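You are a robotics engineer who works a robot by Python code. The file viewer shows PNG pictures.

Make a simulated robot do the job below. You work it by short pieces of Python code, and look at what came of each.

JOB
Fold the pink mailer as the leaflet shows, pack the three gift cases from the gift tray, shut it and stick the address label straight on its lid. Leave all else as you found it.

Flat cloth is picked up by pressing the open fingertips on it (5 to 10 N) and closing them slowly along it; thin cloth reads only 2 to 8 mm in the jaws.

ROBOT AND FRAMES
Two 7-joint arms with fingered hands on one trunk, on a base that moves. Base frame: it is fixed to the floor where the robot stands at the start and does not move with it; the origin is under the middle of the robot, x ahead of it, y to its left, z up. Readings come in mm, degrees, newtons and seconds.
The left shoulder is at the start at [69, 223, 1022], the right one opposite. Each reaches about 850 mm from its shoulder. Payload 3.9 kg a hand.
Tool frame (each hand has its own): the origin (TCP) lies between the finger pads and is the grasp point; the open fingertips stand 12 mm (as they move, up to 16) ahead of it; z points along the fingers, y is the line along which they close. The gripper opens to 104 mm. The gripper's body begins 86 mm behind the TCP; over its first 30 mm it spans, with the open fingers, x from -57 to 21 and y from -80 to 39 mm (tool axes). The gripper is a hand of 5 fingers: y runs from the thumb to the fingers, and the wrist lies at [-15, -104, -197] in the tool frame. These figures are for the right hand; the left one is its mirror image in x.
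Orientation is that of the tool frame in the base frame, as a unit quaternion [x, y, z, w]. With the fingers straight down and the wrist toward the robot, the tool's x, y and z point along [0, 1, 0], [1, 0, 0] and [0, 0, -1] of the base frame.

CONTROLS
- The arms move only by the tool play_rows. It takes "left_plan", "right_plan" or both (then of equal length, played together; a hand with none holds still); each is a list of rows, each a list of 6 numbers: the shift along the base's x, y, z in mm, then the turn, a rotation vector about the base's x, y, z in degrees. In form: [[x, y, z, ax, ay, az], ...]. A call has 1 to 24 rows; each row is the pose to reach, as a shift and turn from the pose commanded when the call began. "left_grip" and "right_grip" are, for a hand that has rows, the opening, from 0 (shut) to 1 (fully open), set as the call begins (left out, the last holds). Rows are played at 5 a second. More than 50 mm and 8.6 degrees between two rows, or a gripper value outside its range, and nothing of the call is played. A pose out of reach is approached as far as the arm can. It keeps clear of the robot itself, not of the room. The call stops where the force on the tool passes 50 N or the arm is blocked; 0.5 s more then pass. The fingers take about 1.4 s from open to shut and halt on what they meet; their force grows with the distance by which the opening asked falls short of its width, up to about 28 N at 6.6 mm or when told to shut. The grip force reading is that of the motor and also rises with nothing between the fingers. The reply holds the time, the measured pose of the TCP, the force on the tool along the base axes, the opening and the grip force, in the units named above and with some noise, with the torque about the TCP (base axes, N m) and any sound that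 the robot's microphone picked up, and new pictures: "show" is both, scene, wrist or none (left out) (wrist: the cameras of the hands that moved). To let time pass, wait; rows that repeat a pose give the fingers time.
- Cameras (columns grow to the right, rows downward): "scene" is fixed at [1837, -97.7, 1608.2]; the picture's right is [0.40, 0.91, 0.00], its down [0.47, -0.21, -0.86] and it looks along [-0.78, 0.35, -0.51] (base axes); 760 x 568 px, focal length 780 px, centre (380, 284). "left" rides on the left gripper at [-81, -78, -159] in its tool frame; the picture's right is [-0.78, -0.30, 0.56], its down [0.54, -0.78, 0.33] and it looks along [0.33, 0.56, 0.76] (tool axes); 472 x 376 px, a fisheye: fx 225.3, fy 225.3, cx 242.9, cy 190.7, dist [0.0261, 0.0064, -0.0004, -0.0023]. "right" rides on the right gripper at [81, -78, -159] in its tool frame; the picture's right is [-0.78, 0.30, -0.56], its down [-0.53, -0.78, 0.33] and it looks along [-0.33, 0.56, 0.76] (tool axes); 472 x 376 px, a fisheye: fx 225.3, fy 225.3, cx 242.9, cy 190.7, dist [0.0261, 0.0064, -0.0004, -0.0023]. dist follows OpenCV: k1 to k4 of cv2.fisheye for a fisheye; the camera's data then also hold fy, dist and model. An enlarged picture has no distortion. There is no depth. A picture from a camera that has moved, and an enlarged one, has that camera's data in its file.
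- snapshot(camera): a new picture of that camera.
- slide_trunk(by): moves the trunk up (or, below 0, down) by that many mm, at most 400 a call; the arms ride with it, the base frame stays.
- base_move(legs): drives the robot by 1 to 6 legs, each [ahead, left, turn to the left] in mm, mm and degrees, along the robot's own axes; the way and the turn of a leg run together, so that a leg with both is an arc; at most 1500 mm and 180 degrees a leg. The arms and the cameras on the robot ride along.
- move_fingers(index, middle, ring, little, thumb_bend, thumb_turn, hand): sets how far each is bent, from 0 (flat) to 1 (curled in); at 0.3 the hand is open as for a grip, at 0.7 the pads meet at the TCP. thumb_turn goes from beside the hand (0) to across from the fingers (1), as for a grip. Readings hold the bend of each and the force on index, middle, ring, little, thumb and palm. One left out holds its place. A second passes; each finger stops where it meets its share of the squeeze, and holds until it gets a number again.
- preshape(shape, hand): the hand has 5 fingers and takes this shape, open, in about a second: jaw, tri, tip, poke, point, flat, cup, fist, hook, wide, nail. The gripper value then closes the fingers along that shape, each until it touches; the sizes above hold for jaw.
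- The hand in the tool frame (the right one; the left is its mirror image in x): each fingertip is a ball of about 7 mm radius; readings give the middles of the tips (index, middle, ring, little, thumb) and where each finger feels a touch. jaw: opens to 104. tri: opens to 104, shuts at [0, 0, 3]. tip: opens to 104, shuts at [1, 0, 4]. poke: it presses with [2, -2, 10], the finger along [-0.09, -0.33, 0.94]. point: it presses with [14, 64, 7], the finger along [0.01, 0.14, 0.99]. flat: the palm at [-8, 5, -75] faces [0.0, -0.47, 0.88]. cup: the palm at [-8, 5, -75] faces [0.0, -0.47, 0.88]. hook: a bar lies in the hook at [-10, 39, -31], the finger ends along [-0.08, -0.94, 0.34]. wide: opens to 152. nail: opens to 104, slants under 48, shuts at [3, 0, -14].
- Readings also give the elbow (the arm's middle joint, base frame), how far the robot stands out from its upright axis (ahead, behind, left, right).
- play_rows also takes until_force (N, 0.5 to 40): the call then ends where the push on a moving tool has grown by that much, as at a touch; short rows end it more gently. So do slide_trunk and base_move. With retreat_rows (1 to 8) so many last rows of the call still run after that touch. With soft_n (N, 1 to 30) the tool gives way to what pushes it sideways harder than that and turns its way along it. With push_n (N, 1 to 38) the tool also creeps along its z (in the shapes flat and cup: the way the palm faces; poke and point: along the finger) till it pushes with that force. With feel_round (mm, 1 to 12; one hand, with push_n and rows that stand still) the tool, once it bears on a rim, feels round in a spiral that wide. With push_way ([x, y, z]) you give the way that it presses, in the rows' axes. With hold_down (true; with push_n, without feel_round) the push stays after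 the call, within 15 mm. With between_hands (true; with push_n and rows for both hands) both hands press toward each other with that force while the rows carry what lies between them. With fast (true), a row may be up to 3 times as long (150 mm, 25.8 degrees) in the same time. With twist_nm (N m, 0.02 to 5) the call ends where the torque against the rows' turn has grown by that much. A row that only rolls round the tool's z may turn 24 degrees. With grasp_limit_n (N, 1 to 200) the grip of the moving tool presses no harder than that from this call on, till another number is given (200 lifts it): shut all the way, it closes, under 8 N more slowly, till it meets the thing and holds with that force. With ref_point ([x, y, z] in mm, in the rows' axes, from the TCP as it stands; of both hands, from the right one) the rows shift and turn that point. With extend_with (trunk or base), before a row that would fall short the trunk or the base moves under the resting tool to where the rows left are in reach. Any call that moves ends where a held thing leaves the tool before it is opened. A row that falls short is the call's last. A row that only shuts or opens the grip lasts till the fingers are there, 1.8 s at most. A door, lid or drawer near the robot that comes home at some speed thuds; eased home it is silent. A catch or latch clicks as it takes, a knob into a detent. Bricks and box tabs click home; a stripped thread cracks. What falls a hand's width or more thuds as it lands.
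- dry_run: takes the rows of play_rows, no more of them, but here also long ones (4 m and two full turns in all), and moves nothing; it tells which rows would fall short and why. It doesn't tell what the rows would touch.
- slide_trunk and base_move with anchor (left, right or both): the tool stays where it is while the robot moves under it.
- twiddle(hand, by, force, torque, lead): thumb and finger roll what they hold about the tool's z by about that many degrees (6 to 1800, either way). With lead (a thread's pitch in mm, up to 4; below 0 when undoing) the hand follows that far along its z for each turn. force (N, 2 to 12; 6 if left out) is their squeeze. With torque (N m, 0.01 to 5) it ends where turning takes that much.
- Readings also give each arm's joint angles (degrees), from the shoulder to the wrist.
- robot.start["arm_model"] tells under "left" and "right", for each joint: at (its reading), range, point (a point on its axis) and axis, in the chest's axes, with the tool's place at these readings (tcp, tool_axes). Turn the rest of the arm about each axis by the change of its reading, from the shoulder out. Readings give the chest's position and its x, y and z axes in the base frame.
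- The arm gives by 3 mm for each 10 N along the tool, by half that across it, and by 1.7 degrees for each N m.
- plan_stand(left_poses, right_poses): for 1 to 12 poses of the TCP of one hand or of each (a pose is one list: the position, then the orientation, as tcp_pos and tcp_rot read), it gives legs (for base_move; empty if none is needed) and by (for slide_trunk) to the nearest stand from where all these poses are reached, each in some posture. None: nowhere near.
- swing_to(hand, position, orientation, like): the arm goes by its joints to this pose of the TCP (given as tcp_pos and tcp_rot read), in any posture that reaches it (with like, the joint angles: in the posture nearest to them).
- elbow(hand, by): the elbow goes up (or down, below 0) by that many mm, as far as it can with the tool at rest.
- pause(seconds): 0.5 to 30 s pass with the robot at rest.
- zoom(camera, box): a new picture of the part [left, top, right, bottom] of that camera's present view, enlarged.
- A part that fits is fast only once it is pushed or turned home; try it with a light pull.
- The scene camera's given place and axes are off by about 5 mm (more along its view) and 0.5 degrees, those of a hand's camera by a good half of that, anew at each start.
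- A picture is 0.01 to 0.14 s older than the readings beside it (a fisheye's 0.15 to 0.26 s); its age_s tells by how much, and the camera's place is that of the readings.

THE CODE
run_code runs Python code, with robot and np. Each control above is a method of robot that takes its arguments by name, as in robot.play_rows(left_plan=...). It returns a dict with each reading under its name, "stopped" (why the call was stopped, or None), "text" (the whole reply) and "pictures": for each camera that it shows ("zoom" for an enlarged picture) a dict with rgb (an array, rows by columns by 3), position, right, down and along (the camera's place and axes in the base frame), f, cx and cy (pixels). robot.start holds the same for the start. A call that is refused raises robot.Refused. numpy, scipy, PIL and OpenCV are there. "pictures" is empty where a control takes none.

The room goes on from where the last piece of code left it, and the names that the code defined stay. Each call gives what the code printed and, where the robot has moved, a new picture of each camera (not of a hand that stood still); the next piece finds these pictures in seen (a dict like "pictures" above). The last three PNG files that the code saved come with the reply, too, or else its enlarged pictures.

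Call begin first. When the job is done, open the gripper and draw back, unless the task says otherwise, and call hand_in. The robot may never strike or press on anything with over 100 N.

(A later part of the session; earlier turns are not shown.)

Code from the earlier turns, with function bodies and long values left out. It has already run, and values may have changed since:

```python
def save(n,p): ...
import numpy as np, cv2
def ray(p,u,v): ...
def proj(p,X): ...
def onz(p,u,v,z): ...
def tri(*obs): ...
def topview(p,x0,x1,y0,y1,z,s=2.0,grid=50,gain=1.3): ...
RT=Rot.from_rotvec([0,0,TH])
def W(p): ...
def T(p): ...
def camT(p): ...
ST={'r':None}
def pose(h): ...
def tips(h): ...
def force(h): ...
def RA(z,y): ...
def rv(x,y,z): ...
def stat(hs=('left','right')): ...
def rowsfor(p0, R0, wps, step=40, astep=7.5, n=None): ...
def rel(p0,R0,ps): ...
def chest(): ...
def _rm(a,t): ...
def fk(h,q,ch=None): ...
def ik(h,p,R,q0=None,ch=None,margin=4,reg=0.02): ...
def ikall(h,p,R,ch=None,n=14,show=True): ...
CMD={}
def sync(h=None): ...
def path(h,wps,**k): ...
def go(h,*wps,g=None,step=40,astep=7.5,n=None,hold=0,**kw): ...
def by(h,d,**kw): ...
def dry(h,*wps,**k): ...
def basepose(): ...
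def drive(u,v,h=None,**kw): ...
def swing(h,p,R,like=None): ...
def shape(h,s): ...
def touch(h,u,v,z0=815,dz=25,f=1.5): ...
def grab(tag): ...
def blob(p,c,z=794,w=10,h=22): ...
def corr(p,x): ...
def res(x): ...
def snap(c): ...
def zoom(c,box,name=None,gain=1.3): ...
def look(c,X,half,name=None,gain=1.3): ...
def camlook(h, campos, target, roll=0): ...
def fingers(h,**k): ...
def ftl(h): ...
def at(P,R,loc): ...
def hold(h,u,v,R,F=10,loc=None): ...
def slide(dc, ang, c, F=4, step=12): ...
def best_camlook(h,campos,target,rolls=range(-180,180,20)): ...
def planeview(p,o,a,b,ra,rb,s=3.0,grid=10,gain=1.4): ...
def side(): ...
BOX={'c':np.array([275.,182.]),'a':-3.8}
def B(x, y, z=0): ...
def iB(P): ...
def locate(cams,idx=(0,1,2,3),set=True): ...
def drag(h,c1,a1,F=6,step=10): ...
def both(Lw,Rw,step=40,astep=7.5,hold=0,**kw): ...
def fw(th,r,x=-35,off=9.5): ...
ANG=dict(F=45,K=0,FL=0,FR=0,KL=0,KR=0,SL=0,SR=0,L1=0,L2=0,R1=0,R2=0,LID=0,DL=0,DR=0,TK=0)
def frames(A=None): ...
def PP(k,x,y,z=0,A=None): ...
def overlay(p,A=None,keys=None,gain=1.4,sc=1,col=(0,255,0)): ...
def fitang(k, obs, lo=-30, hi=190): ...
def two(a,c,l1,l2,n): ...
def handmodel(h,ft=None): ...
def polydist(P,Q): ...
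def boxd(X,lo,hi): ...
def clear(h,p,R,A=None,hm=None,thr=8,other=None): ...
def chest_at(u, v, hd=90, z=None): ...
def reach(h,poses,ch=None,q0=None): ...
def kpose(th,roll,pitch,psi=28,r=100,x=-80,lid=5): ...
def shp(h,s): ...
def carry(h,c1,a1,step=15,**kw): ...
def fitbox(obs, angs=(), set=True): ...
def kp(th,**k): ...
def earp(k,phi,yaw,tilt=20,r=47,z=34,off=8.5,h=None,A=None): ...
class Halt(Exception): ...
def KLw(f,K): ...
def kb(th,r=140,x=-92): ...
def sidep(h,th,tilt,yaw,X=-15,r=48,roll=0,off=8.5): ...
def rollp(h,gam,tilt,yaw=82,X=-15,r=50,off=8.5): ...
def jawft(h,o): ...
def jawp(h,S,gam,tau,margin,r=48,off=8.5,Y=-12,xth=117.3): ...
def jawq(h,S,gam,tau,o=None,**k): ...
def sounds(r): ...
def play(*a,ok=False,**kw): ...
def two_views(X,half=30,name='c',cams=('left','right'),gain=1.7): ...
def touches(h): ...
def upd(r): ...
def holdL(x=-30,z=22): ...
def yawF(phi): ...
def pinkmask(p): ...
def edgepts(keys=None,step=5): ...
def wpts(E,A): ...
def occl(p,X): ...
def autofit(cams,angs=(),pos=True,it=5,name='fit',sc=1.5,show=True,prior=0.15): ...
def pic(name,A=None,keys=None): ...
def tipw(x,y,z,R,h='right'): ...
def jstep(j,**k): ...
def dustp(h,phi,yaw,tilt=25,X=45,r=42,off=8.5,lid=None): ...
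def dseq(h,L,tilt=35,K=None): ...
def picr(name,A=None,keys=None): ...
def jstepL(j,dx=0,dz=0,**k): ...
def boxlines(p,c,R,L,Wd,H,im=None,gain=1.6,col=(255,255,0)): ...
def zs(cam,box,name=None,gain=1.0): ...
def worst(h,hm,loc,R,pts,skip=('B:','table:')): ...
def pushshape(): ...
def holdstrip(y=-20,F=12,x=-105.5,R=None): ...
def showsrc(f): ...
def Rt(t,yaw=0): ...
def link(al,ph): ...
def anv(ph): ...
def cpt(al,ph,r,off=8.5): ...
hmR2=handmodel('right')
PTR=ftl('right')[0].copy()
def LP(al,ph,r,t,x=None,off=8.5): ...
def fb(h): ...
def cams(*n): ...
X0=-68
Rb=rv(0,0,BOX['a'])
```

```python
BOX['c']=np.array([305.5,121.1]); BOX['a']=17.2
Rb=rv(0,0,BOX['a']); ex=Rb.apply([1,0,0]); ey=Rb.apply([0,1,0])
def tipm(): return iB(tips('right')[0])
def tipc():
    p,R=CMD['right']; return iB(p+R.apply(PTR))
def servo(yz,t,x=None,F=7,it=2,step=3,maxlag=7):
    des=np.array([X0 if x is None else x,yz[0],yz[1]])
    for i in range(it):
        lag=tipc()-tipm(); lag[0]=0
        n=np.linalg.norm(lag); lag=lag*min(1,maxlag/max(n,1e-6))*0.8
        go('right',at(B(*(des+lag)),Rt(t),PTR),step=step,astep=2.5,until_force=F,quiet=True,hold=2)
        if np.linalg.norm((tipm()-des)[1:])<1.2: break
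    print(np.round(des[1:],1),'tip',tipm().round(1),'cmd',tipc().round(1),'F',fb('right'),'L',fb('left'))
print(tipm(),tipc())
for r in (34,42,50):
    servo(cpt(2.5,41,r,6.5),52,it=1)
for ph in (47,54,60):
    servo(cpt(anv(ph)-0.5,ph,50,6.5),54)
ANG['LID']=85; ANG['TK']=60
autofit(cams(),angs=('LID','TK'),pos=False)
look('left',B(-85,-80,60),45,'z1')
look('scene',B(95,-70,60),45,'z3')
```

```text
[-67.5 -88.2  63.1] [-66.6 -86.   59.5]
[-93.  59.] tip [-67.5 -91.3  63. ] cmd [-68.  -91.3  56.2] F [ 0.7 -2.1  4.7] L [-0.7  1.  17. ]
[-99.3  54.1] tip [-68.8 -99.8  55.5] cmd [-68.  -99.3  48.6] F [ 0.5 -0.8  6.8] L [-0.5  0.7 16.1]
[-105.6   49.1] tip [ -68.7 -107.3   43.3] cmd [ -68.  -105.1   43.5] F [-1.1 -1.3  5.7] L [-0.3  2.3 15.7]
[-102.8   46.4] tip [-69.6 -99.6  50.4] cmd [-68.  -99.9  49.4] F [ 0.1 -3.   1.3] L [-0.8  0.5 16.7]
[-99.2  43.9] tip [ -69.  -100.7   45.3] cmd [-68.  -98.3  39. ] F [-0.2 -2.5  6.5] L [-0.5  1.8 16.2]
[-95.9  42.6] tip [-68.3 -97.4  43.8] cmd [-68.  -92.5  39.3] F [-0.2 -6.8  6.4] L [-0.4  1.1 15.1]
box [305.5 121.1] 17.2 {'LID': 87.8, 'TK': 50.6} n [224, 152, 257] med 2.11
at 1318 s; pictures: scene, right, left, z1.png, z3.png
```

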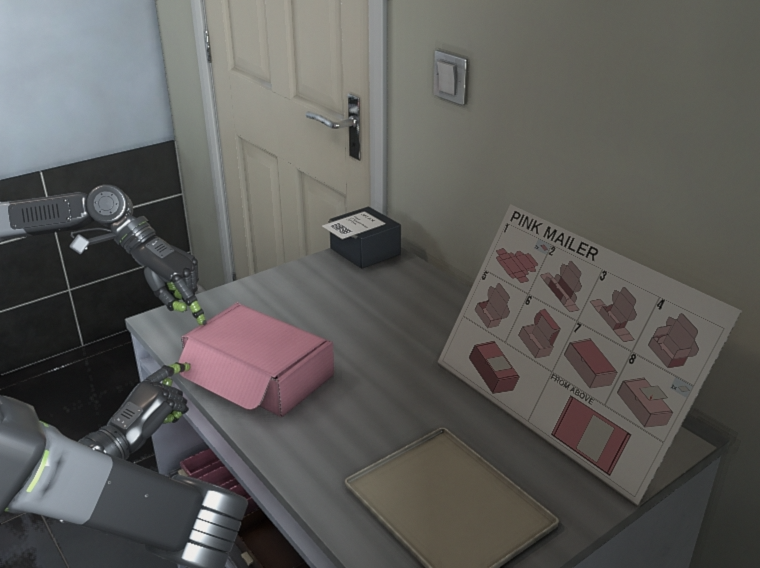

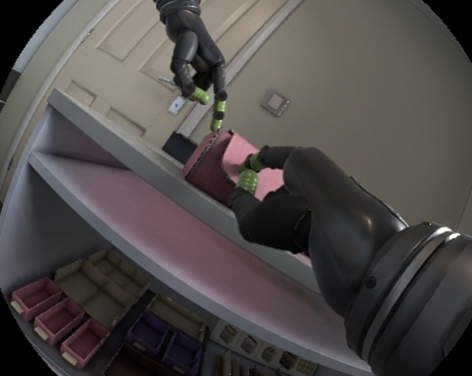

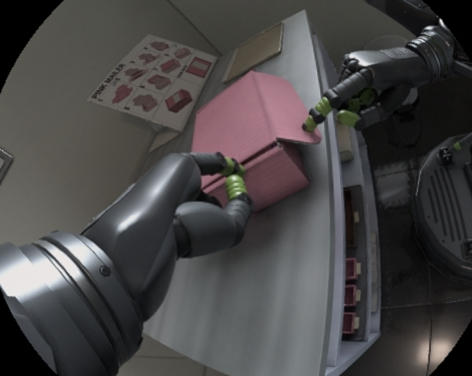

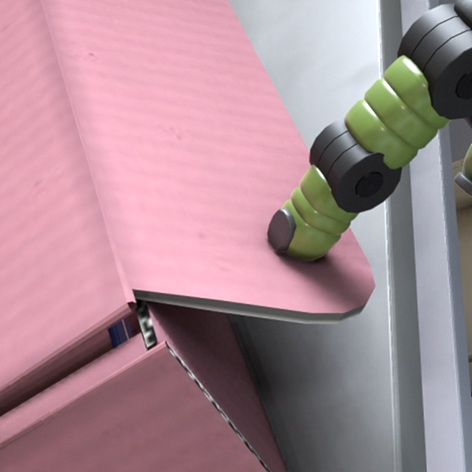

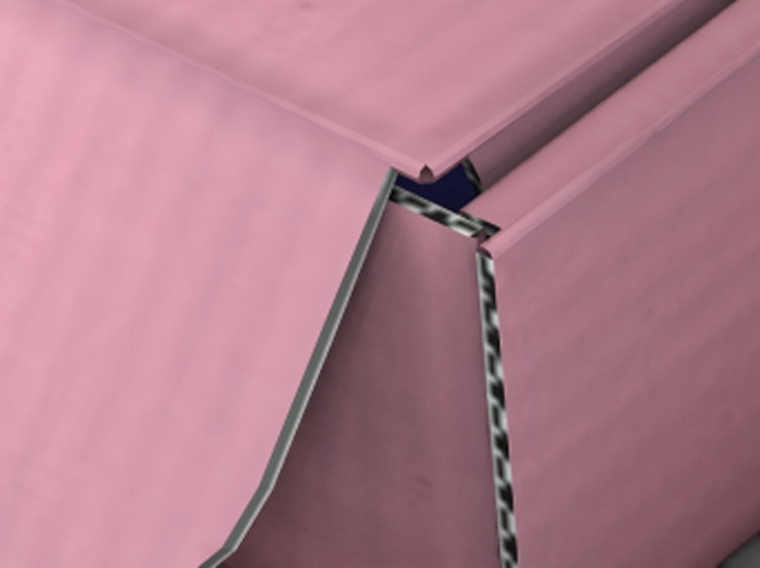

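```python
print([k for k in ST['r'].keys() if 'force' in k])
def fm(h):
    v=ST['r'].get(h+'_mean force',None)
    if v is None: v=ST['r'][h+'_contact_force']
    return Rb.inv().apply(RT.inv().apply(np.array(v,float)))
def stepc(dy,dz,t=54,F=8):
    c=tipc()+np.array([0,dy,dz]); c[0]=X0
    go('right',at(B(*c),Rt(t),PTR),step=3,astep=2.5,until_force=F,quiet=True,hold=3)
    f=fm('right'); print('tip',tipm().round(1),'cmd',tipc().round(1),'F',f.round(1),'L',fm('left').round(1)); return f
f=stepc(0,3)
for i in range(6):
    eps=np.radians(14-3*i)
    dz=np.clip(0.7*(f[2]-abs(f[1])*np.tan(eps)),-2,3)
    dy=2.5 if abs(f[1])<7 else 0.5
    f=stepc(dy,dz)
autofit(cams(),angs=('LID','TK'),pos=False)
look('left',B(-85,-80,60),45,'z1')
look('scene',B(95,-70,60),45,'z3')
```

```text
['left_contact_force', 'left_mean force', 'left_finger_force', 'left_finger forces', 'right_contact_force', 'right_mean force', 'right_finger_force', 'right_finger forces']
tip [-68.4 -97.7  41.7] cmd [-68.  -92.5  42.3] F [-0.3 -6.7  4.8] L [-0.1  2.  15.5]
tip [-68.1 -94.2  42.4] cmd [-68.  -90.   44.5] F [-0.  -7.8  1.5] L [ 0.8  1.9 15.4]
tip [-67.9 -94.4  47.3] cmd [-68.  -89.5  44.4] F [-0.2 -5.3  0.8] L [ 0.4  1.9 15.9]
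tip [-69.5 -91.5  47.6] cmd [-68.  -87.   44.4] F [-0.3 -7.7  1.5] L [ 0.8  2.1 15.4]
tip [-68.8 -90.2  46.6] cmd [-68.  -86.5  45. ] F [ 0.4 -8.4  1.5] L [ 0.8  2.3 15.4]
tip [-68.9 -89.4  46.8] cmd [-68.  -86.   45.9] F [ 0.3 -8.4  0.9] L [ 0.6  2.4 16. ]
tip [-68.5 -89.5  48. ] cmd [-68.  -85.5  46.6] F [ 0.2 -8.5  1. ] L [ 0.8  2.4 15.7]
box [305.5 121.1] 17.2 {'LID': 87.2, 'TK': 58.5} n [218, 149, 253] med 2.07
at 1326 s; pictures: scene, right, left, z1.png, z3.png
```

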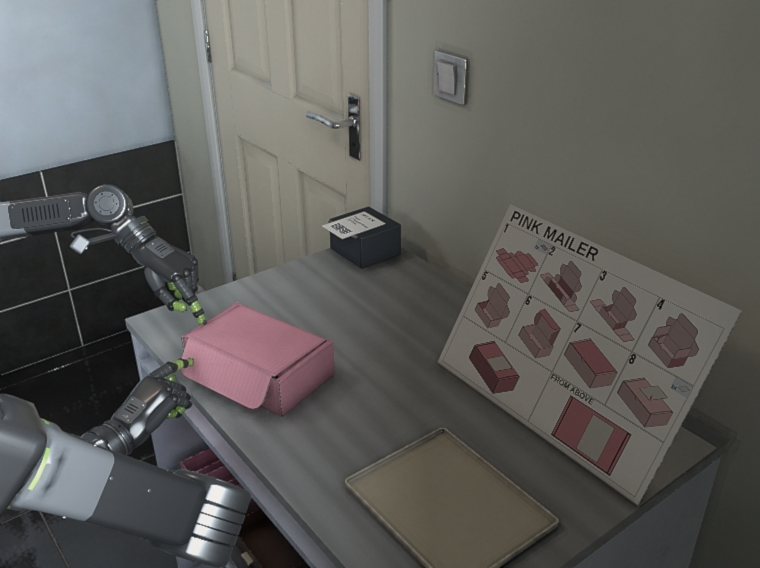

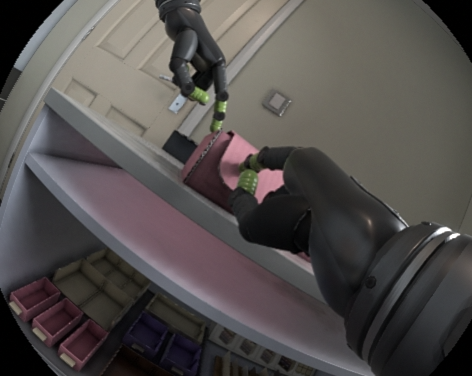

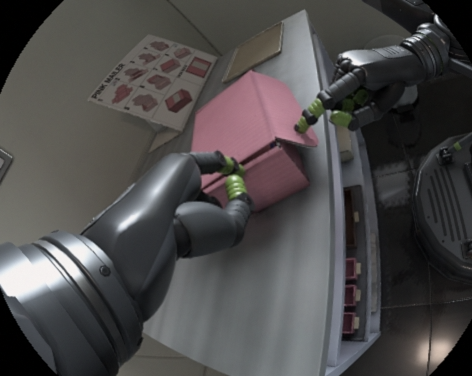

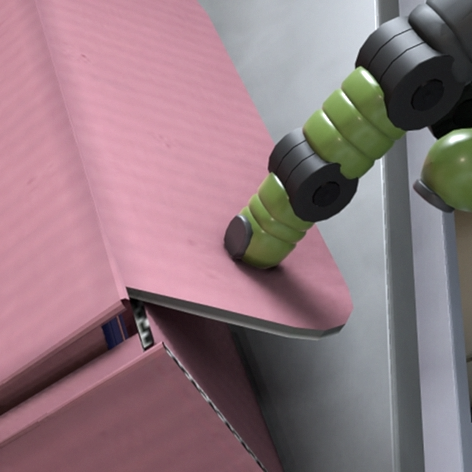

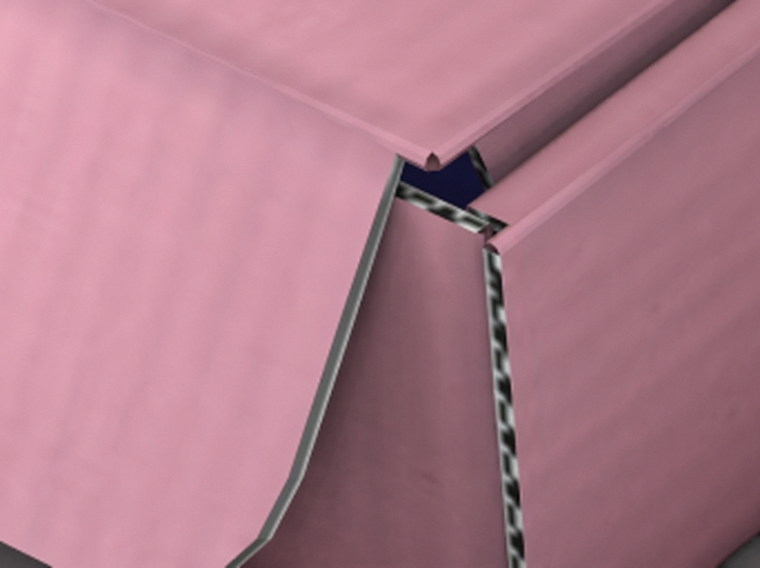

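```python
Lt,d,n=link(3.5,59)
c0=tipm()
print(worst('right',hmR2,PTR,Rt(58),[B(X0,-100,30),B(X0,-90,30)],skip=('B:',)))
f=stepc(-4,0,t=56)
for i in range(4):
    f=stepc(d[0]*4.2,d[1]*4.2,t=58)
look('left',B(-85,-85,50),45,'z1')
```

```text
{'TK:idxD': -7, 'TK:idx': 5}
tip [-67.  -91.1  48.7] cmd [-68.  -89.5  46.6] F [-0.6 -2.9  0.7] L [ 0.1  1.8 16.1]
tip [-67.  -92.   47.2] cmd [-68.  -91.9  43.2] F [-0.1 -1.9  3.4] L [ 0.1  1.6 16.2]
tip [-68.7 -96.5  40.8] cmd [-68.  -94.3  39.7] F [-0.  -2.1  4.6] L [-0.1  1.5 15.9]
tip [-69.6 -96.2  37.9] cmd [-68.  -96.6  36.2] F [ 0.2 -1.8  4.4] L [-0.3  1.8 16.3]
tip [ -68.2 -100.    32.9] cmd [-68.  -99.   32.8] F [ 0.3 -1.9  3.9] L [-0.1  1.1 16.4]
at 1332 s; pictures: scene, right, left, z1.png
```

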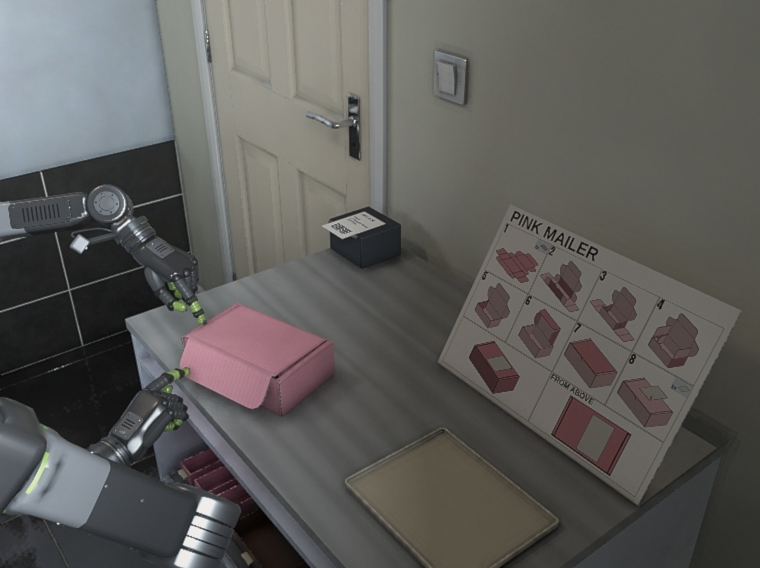

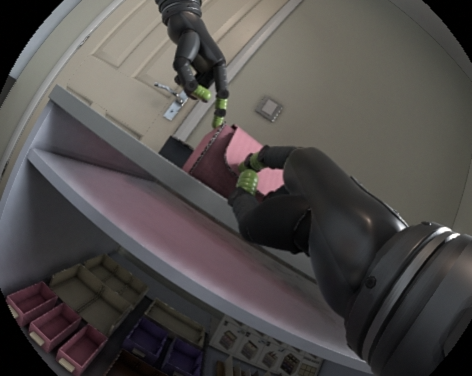

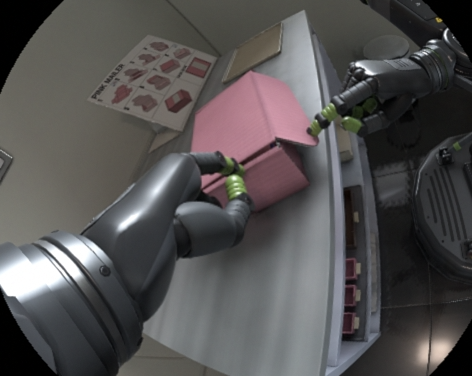

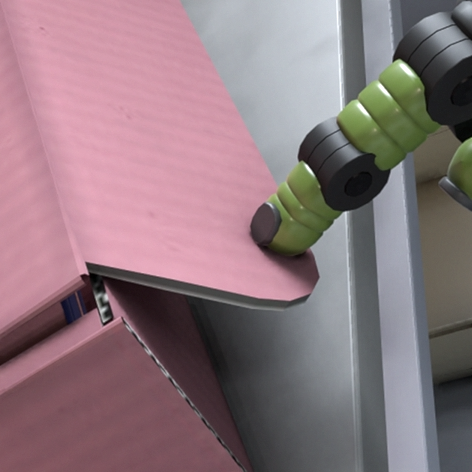

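```python
f=stepc(2.5,2.0,t=58)
for i in range(8):
    eps=np.radians(5-2.2*i)
    slope=[0,0,0.1,0.25,0.4,0.6,0.8,1.0][i]
    dy=2.8 if abs(f[1])<7.5 else 0.7
    dz=np.clip(slope*dy+0.6*(f[2]-abs(f[1])*np.tan(eps)),-1,4)
    f=stepc(dy,dz,t=58)
autofit(cams(),angs=('LID','TK'),pos=False)
look('left',B(-85,-80,60),55,'z1')
look('scene',B(95,-70,60),55,'z3')
```

```text
tip [-68.1 -98.1  34.6] cmd [-68.  -96.5  34.8] F [-0.1 -3.9  2.5] L [ 0.1  2.2 16. ]
tip [-68.6 -96.4  34.6] cmd [-68.  -93.7  36.1] F [ 0.  -6.2  1.3] L [ 0.5  1.9 15.8]
tip [-68.7 -94.7  35.8] cmd [-68.  -90.9  36.7] F [-0.1 -7.7  0.8] L [ 0.4  2.2 15.8]
tip [-69.  -92.6  38.9] cmd [-68.  -90.2  37.2] F [ 0.6 -8.3  0.4] L [ 0.6  2.5 15.5]
tip [-69.9 -93.4  37.1] cmd [-68.  -89.5  37.7] F [ 0.4 -7.4  1.6] L [ 0.3  3.  15.8]
tip [-68.4 -90.7  39.4] cmd [-68.  -86.7  40.1] F [ 1.8 -8.1  1.1] L [ 0.2  2.4 15.4]
tip [-69.7 -90.3  40.5] cmd [-68.  -86.   41.7] F [ 2.2 -8.6  1.1] L [-1.3  2.3 16. ]
tip [-69.7 -88.8  43.2] cmd [-68.  -85.3  43.6] F [ 0.9 -7.4  0.1] L [-1.7  2.1 15.7]
tip [-70.3 -85.3  46.3] cmd [-68.  -82.5  47.3] F [-0.8 -7.5  0.5] L [-1.3  2.3 15.3]
box [305.5 121.1] 17.2 {'LID': 87.3, 'TK': 63.7} n [214, 152, 253] med 2.59
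at 1344 s; pictures: scene, right, left, z1.png, z3.png
```

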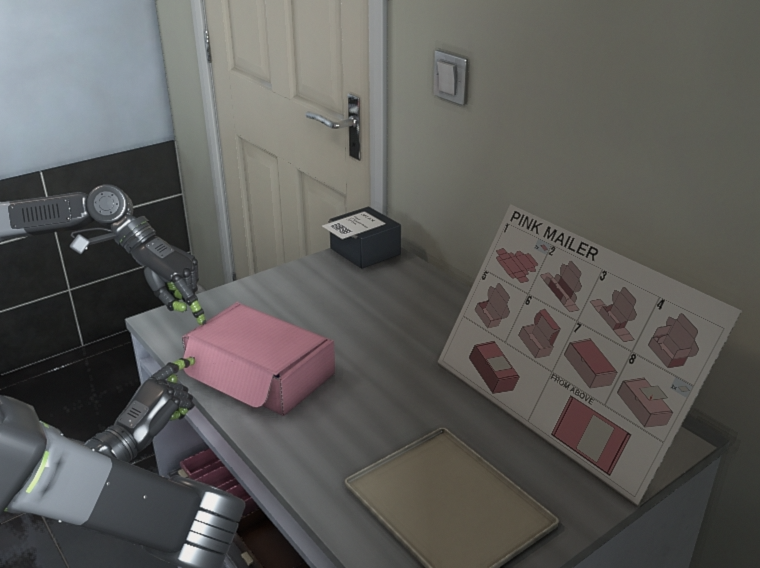

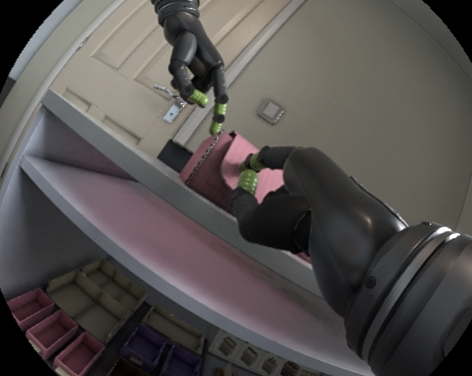

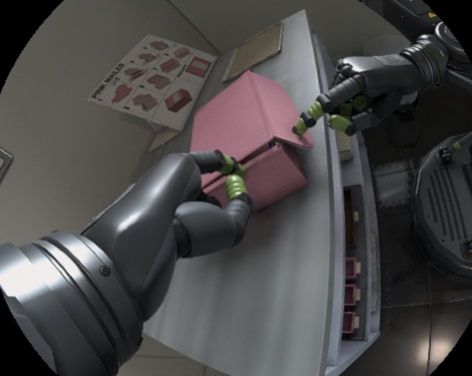

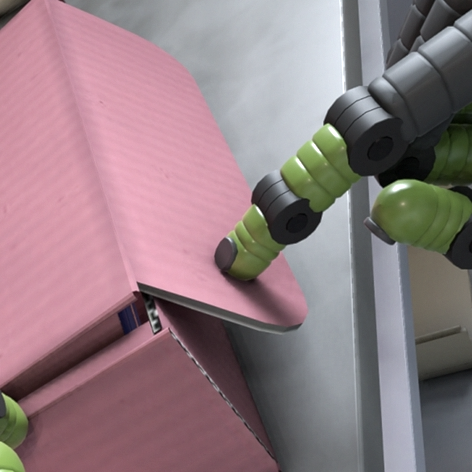

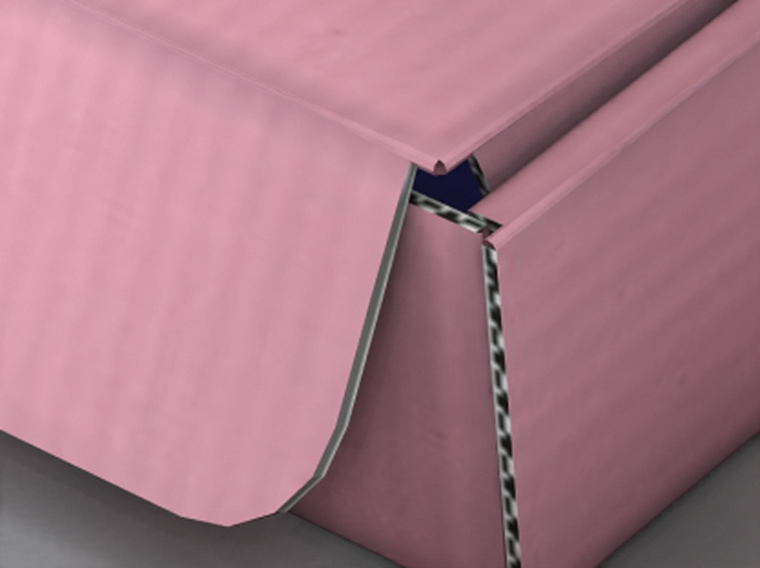

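```python
for dy,dz,t in ((-4,2,56),(-6,5,52),(-8,8,46),(-8,10,40),(-6,12,34),(-4,14,28),(-2,16,22),(0,18,16),(0,18,10)):
    c=tipc()+np.array([0,dy,dz]); c[0]=X0
    go('right',at(B(*c),Rt(t),PTR),step=5,astep=2.5,until_force=6,quiet=True,hold=2)
    print(tipm().round(1),fm('right').round(1))
robot.pause(seconds=1)
pic('s1')
```

```text
[-68.7 -87.6  49.9] [ 0.  -2.9  0.4]
[-69.8 -92.7  53.9] [ 0.1 -0.3  0.6]
[ -66.8 -101.6   63.4] [-0.2  0.   0. ]
[ -67.5 -109.    72.7] [0.  0.1 0.1]
[ -65.4 -114.8   83.4] [0.5 0.2 0.1]
[ -67.9 -118.4   98.2] [-0.1 -0.3  0.4]
[ -66.4 -120.8  116.1] [ 0.  -0.1  0.1]
[ -67.  -123.1  132.8] [ 0.3 -0.   0.2]
[ -68.3 -121.5  151.4] [ 0.2 -0.1  0. ]
at 1359 s; pictures: scene, right, left, s1.png
```

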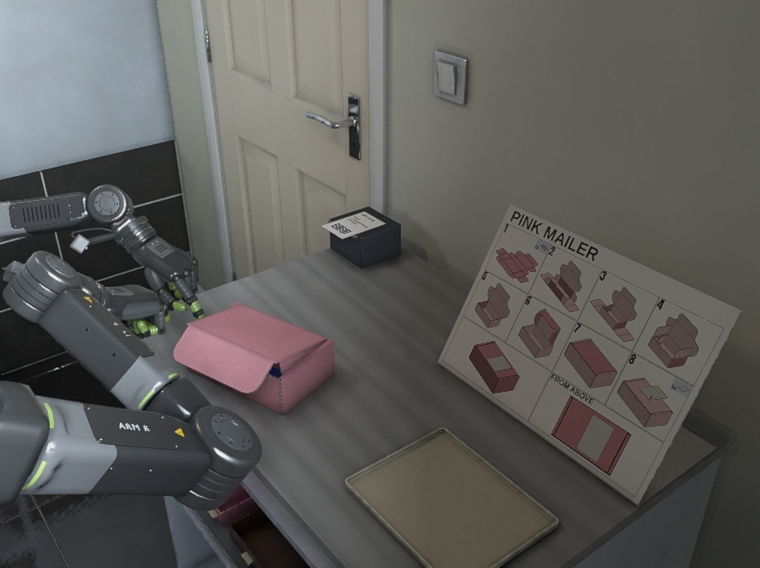

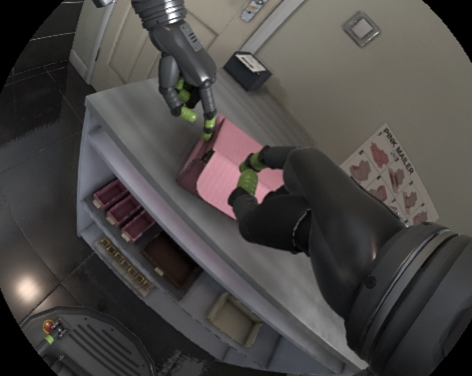

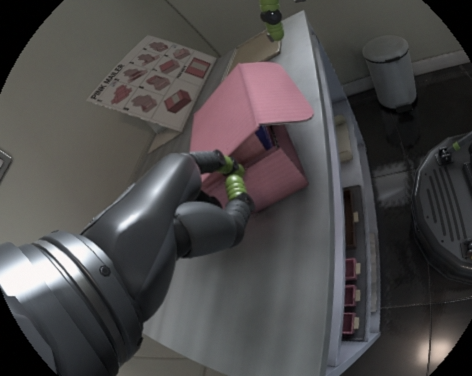

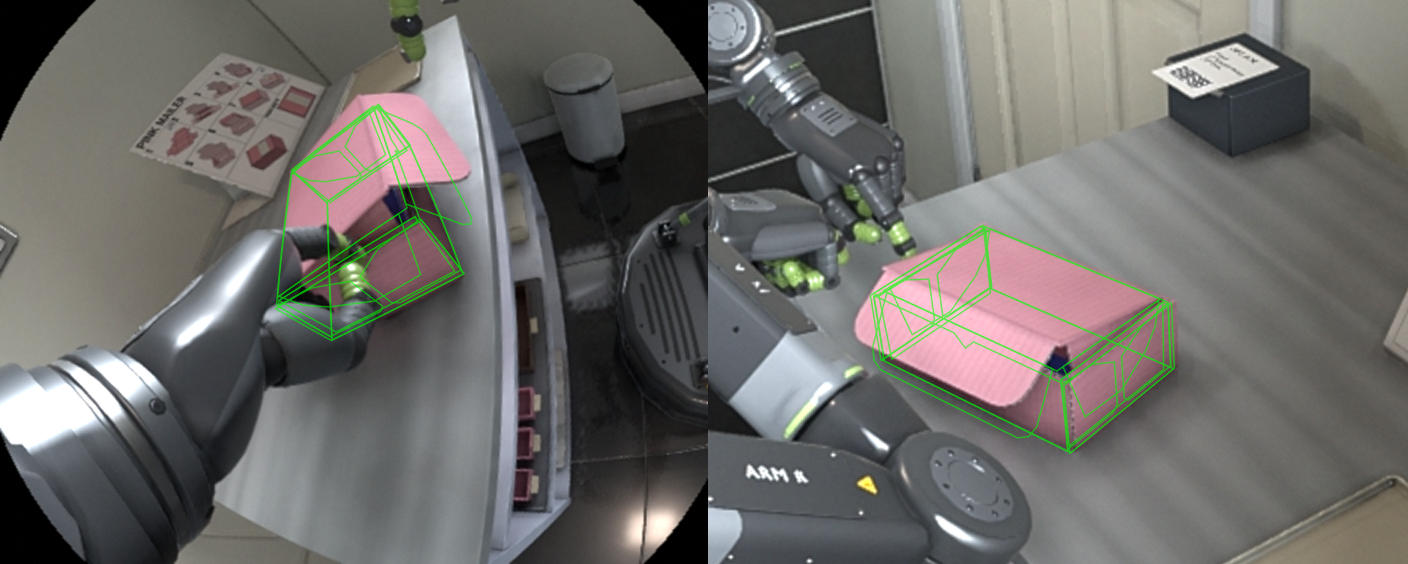

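```python
ANG['LID']=77; ANG['TK']=50
autofit(cams(),angs=('LID','TK'),pos=True)
Rb=rv(0,0,BOX['a']); ex=Rb.apply([1,0,0]); ey=Rb.apply([0,1,0])
Lt,d,n=link(90-ANG['LID'],ANG['TK']); E0=Lt+63*d; print('E0',E0, iB(tips('left')[0]))
pic('s1')
N_,C_,r_=hmR2
print([(a,c.round(0),rr) for a,c,rr in zip(N_,C_,r_) if a.startswith('idx')])
```

```text
box [304.  122.9] 18.3 {'LID': 77.1, 'TK': 44.2} n [236, 133, 311] med 1.71
E0 [-113.1   65.5] [-109.1  -18.    73.8]
[(np.str_('idx'), array([  6.,  31., -77.]), np.float64(8.5)), (np.str_('idx'), array([  6.,  34., -73.]), np.float64(8.5)), (np.str_('idx'), array([  7.,  38., -69.]), np.float64(8.5)), (np.str_('idx'), array([  7.,  41., -65.]), np.float64(8.5)), (np.str_('idx'), array([  8.,  44., -61.]), np.float64(8.5)), (np.str_('idx'), array([  8.,  47., -57.]), np.float64(8.5)), (np.str_('idx'), array([  9.,  51., -53.]), np.float64(8.5)), (np.str_('idx'), array([  9.,  54., -50.]), np.float64(8.5)), (np.str_('idx'), array([ 10.,  57., -46.]), np.float64(8.5)), (np.str_('idx'), array([ 10.,  60., -42.]), np.float64(8.5)), (np.str_('idx'), array([ 10.,  60., -42.]), np.float64(8.0)), (np.str_('idx'), array([ 11.,  61., -37.]), np.float64(8.0)), (np.str_('idx'), array([ 11.,  63., -32.]), np.float64(8.0)), (np.str_('idx'), array([ 12.,  64., -27.]), np.float64(8.0)), (np.str_('idx'), array([ 12.,  65., -22.]), np.float64(8.0)), (np.str_('idx'), array([ 12.,  66., -17.]), np.float64(8.0)), (np.str_('idxD'), array([ 12.,  66., -17.]), np.float64(7.0)), (np.str_('idxD'), array([ 13.,  65., -12.]), np.float64(7.0)), (np.str_('idxD'), array([13., 65., -8.]), np.float64(7.0)), (np.str_('idxD'), array([14., 64., -4.]), np.float64(7.0)), (np.str_('idxD'), array([14., 63.,  0.]), np.float64(7.0))]
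at 1359 s; pictures: s1.png
```

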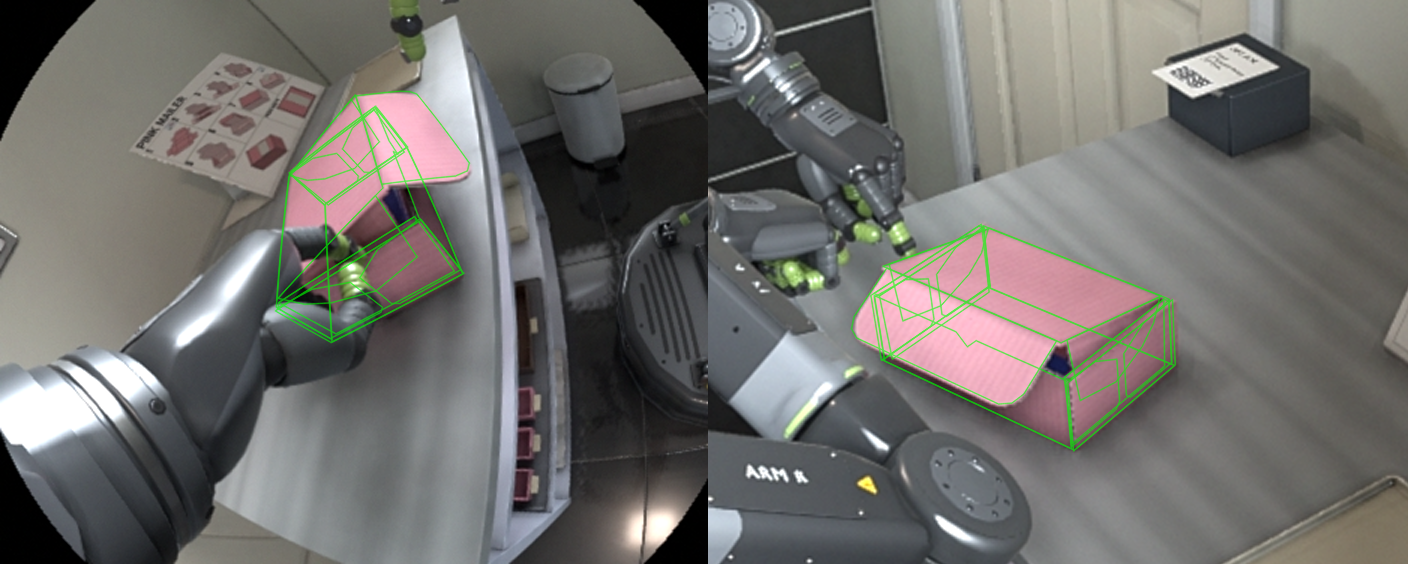

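```python
X0=-64
def mv(y,z,t,step=4,F=7,hold=2):
    go('right',at(B(X0,y,z),Rt(t),PTR),step=step,astep=3,until_force=F,quiet=True,hold=hold)
    print((round(y,1),round(z,1)),'tip',tipm().round(1),'F',fm('right').round(1),'L',fm('left').round(1))
print(worst('right',hmR2,PTR,Rt(16),[B(X0,-130,56),B(X0,-122,56)],skip=('B:',)))
mv(-135,140,16,step=10); mv(-133,56,16,step=10,F=4)
mv(-123,56,16)
look('left',B(-80,-110,65),45,'z1')
mv(-118,57,16); mv(-112,60,16); mv(-104,65,16)
look('left',B(-80,-100,75),45,'z2')
```

```text
{'TK:idxD': 1, 'TK:idx': 3}
(-135, 140) tip [ -63.4 -135.8  140.6] F [-0.   0.2  0.1] L [-1.7  0.7 16.3]
(-133, 56) tip [ -62.1 -132.6   55.8] F [-0.4  0.2  0.5] L [-1.7  0.9 16.1]
(-123, 56) tip [ -63.6 -122.4   55.7] F [0.1 0.5 0. ] L [-2.3  1.4 15.8]
(-118, 57) tip [ -63.5 -116.8   55.2] F [ 0.  -0.3 -0.4] L [-2.7  1.  16.4]
(-112, 60) tip [ -63.4 -111.7   59.1] F [-0.3 -2.3  0. ] L [-1.3  0.6 16.4]
(-104, 65) tip [ -64.6 -103.7   65.3] F [ 0.2 -2.8  0.4] L [-1.4  1.1 16.4]
at 1370 s; pictures: scene, right, left, z1.png, z2.png
```

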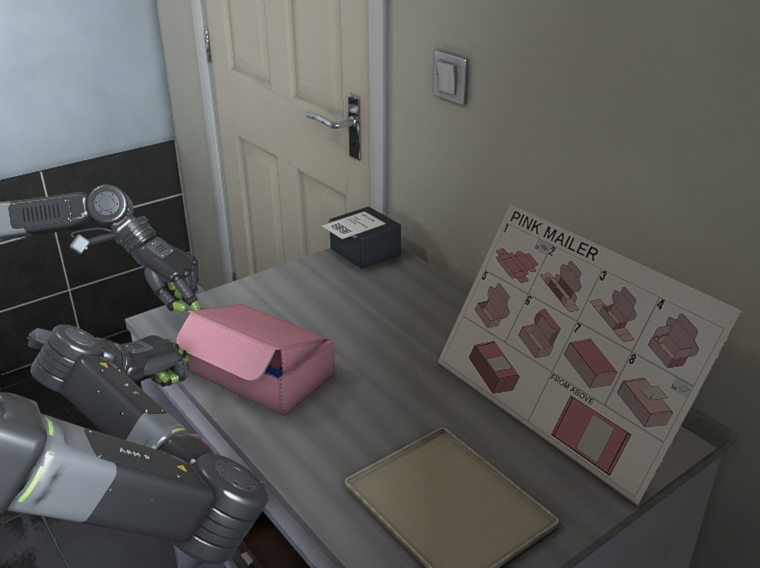

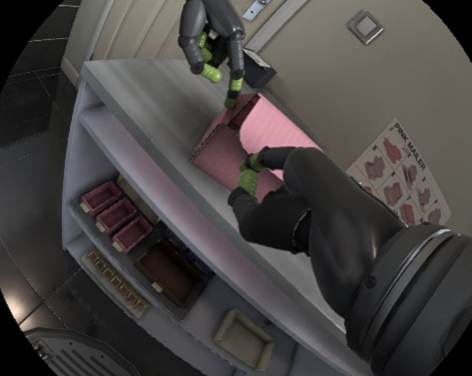

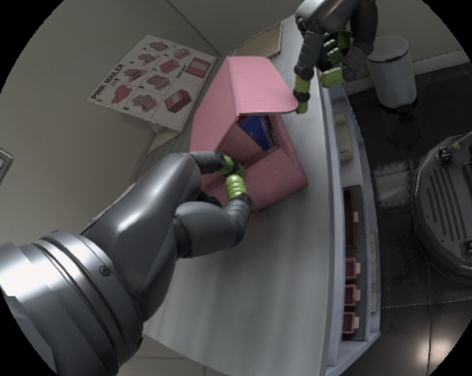

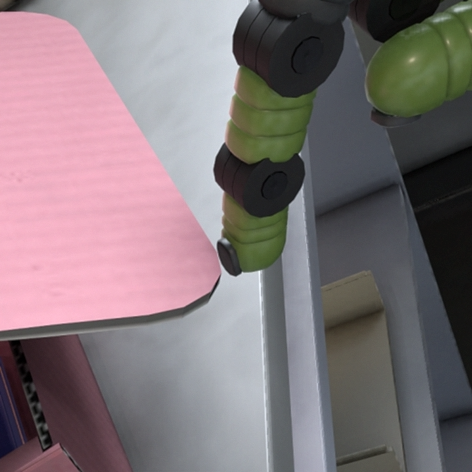

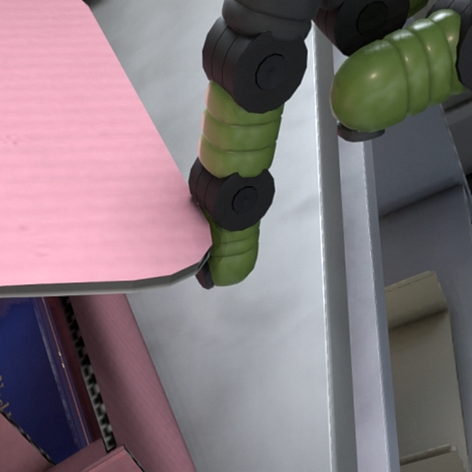

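```python
for y,z in ((-96,71),(-88,78),(-81,84),(-75,89)):
    mv(y,z,16)
ANG['LID']=52; ANG['TK']=90
autofit(cams(),angs=('LID','TK'),pos=False)
pic('s1')
look('left',B(-80,-70,95),45,'z2')
```

```text
(-96, 71) tip [-62.6 -96.3  72.5] F [ 0.8 -3.   0.4] L [-2.   1.3 16.1]
(-88, 78) tip [-64.  -88.4  79.2] F [ 0.5 -3.7  0.2] L [-1.7  1.1 16.3]
(-81, 84) tip [-63.3 -81.1  85.8] F [ 0.7 -3.6  0.2] L [-1.5  1.1 16. ]
(-75, 89) tip [-63.  -73.   91.9] F [ 0.1 -3.6  0.4] L [-1.4  1.  16.1]
box [304.  122.9] 18.3 {'LID': 49.8, 'TK': 88.0} n [222, 212, 325] med 2.07
at 1375 s; pictures: scene, right, s1.png, z2.png
```

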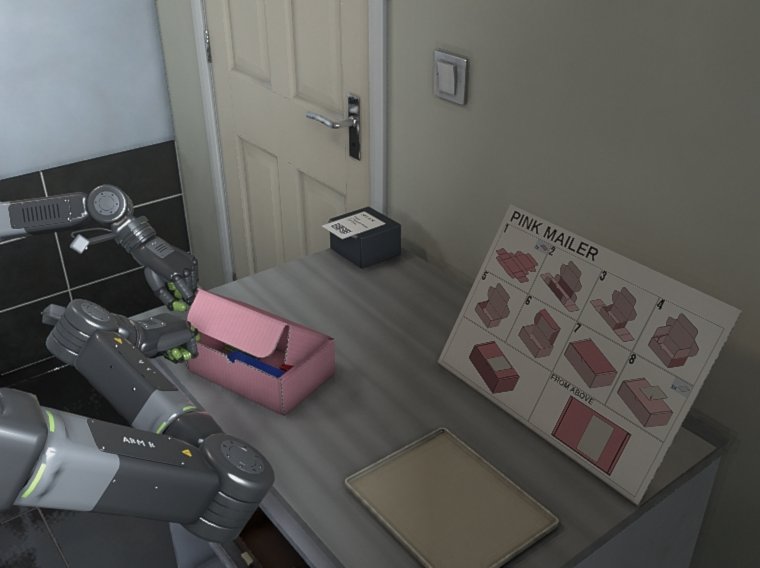

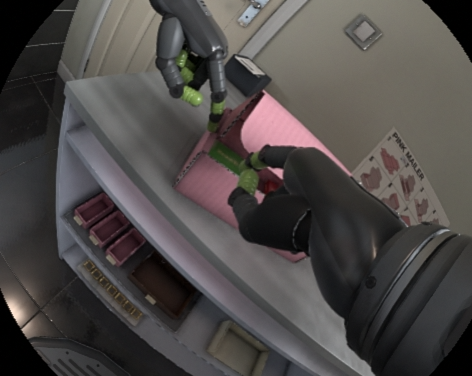

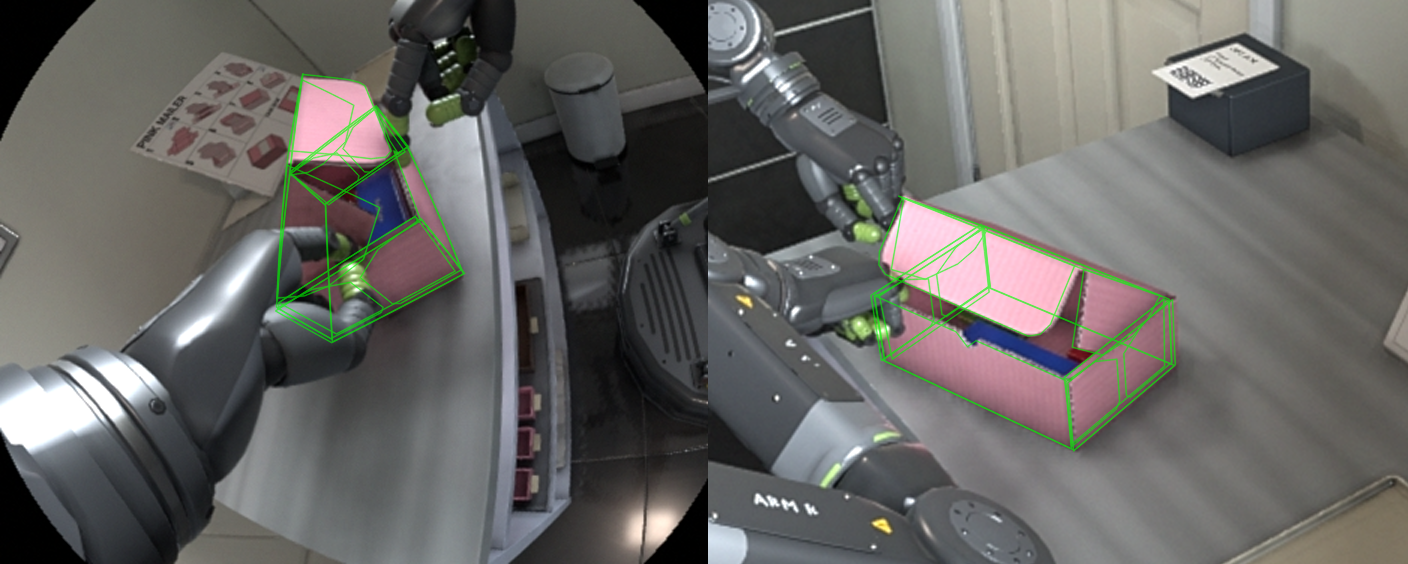

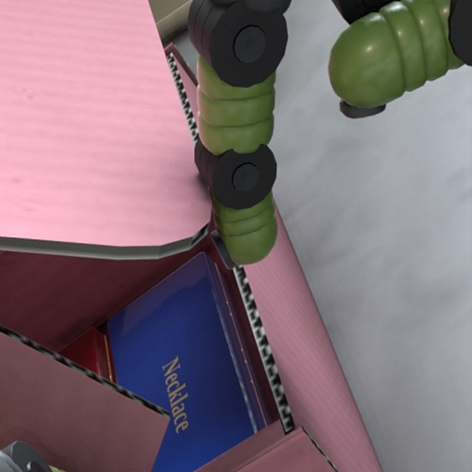

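```python
for y,z in ((-70,93),(-65,96)):
    mv(y,z,16)
autofit(cams(),angs=('LID','TK'),pos=False)
for y,z in ((-72,96),(-80,95),(-90,94),(-104,94)):
    mv(y,z,16)
robot.pause(seconds=1)
ANG['LID']=55; ANG['TK']=78
autofit(cams(),angs=('LID','TK'),pos=False)
Lt,d,n=link(90-ANG['LID'],ANG['TK']); print('E',Lt+63*d)
pic('s1')
```

```text
(-70, 93) tip [-64.2 -69.2  92.8] F [ 0.4 -3.2  0.3] L [-1.7  1.2 16.4]
(-65, 96) tip [-63.2 -66.4  94.5] F [ 0.6 -2.8  0.6] L [-1.8  0.8 15.5]
box [304.  122.9] 18.3 {'LID': 45.1, 'TK': 94.5} n [241, 214, 306] med 2.15
(-72, 96) tip [-64.8 -71.   96.2] F [-0.2 -2.   0.4] L [-1.3  1.2 16.3]
(-80, 95) tip [-64.2 -77.7  94.9] F [-0.2 -0.6  0.4] L [-1.7  0.5 16.3]
(-90, 94) tip [-63.4 -89.4  92.2] F [ 0.1  0.1 -0.5] L [-2.   0.8 16.6]
(-104, 94) tip [ -63.  -104.9   94.2] F [ 0.1 -0.  -0.2] L [-1.8  0.9 16.1]
box [304.  122.9] 18.3 {'LID': 51.7, 'TK': 67.8} n [290, 211, 326] med 2.76
E [-89.6 118.4]
at 1384 s; pictures: scene, right, s1.png
```

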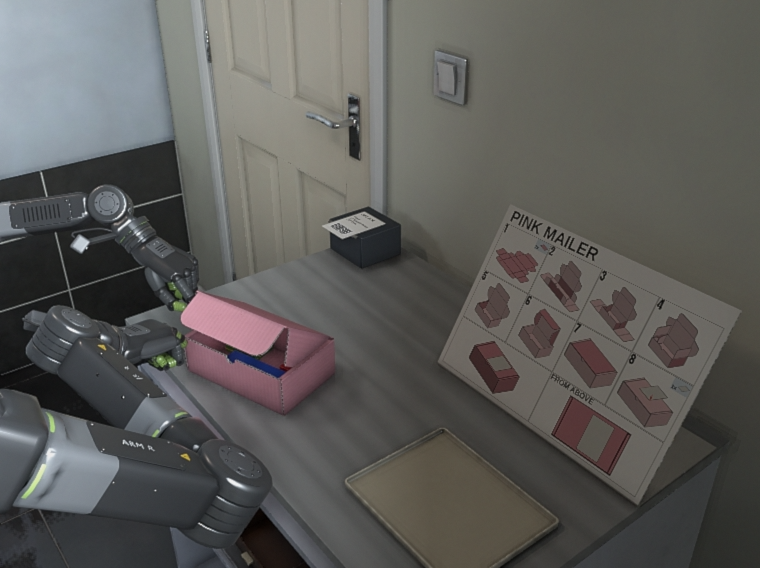

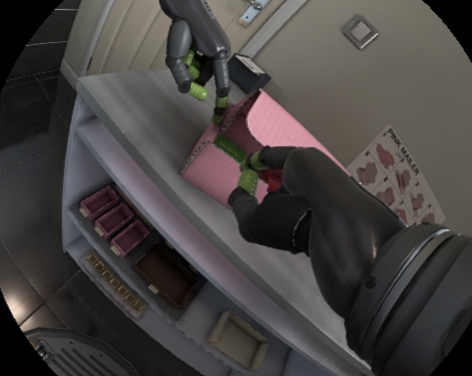

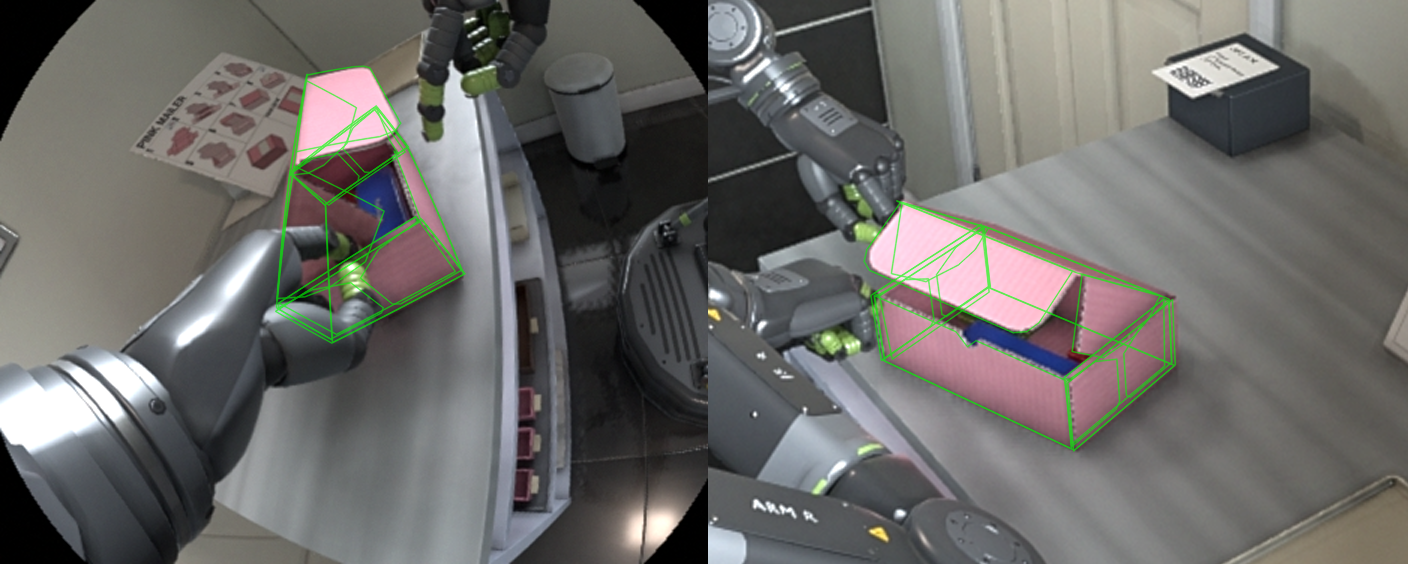

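```python
mv(-112,125,22,step=8); mv(*cpt(39,70,41,28),35,step=8)
mv(*cpt(39,70,41,8),40,F=4)
for al,ph,t in ((39,76,42),(38.5,83,45),(38,90,48),(37,97,51),(36,104,54)):
    mv(*cpt(al,ph,41,6),t,step=3)
ANG['LID']=54; ANG['TK']=102
autofit(cams(),angs=('LID','TK'),pos=False)
Lt,d,n=link(90-ANG['LID'],ANG['TK']); print('E',Lt+63*d)
look('left',B(-80,-62,90),55,'z1')
look('scene',B(90,-62,85),50,'z2')
```

```text
(-112, 125) tip [ -62.4 -111.1  123.7] F [ 0.  -0.2 -0.5] L [-1.1  1.2 16.6]
(np.float64(-83.3), np.float64(153.6)) tip [-62.5 -82.9 152.3] F [-0.  -0.1  0.3] L [-1.3  0.8 16.1]
(np.float64(-73.0), np.float64(136.4)) tip [-62.7 -72.4 136.2] F [-0.6  0.4  0.3] L [-1.4  1.1 16.2]
(np.float64(-70.1), np.float64(130.8)) tip [-62.3 -69.2 129.7] F [ 0.  -0.3  0.5] L [-1.6  0.6 16. ]
(np.float64(-67.9), np.float64(125.3)) tip [-63.2 -68.3 124.8] F [ 0.2 -0.9  0. ] L [-1.1  1.2 16.2]
(np.float64(-65.1), np.float64(120.3)) tip [-64.8 -64.9 120.5] F [ 0.3 -2.1  0.9] L [-1.5  1.3 16.2]
(np.float64(-62.2), np.float64(114.6)) tip [-64.3 -64.5 115.5] F [ 0.3 -2.7  0.9] L [-1.7  1.1 15.9]
(np.float64(-58.8), np.float64(109.6)) tip [-64.1 -62.4 110.9] F [ 0.4 -5.   1.8] L [-0.8  1.4 15.7]
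box [304.  122.9] 18.3 {'LID': 61.0, 'TK': 91.0} n [241, 197, 283] med 1.96
E [-75.9  76.4]
at 1397 s; pictures: scene, right, z1.png, z2.png
```

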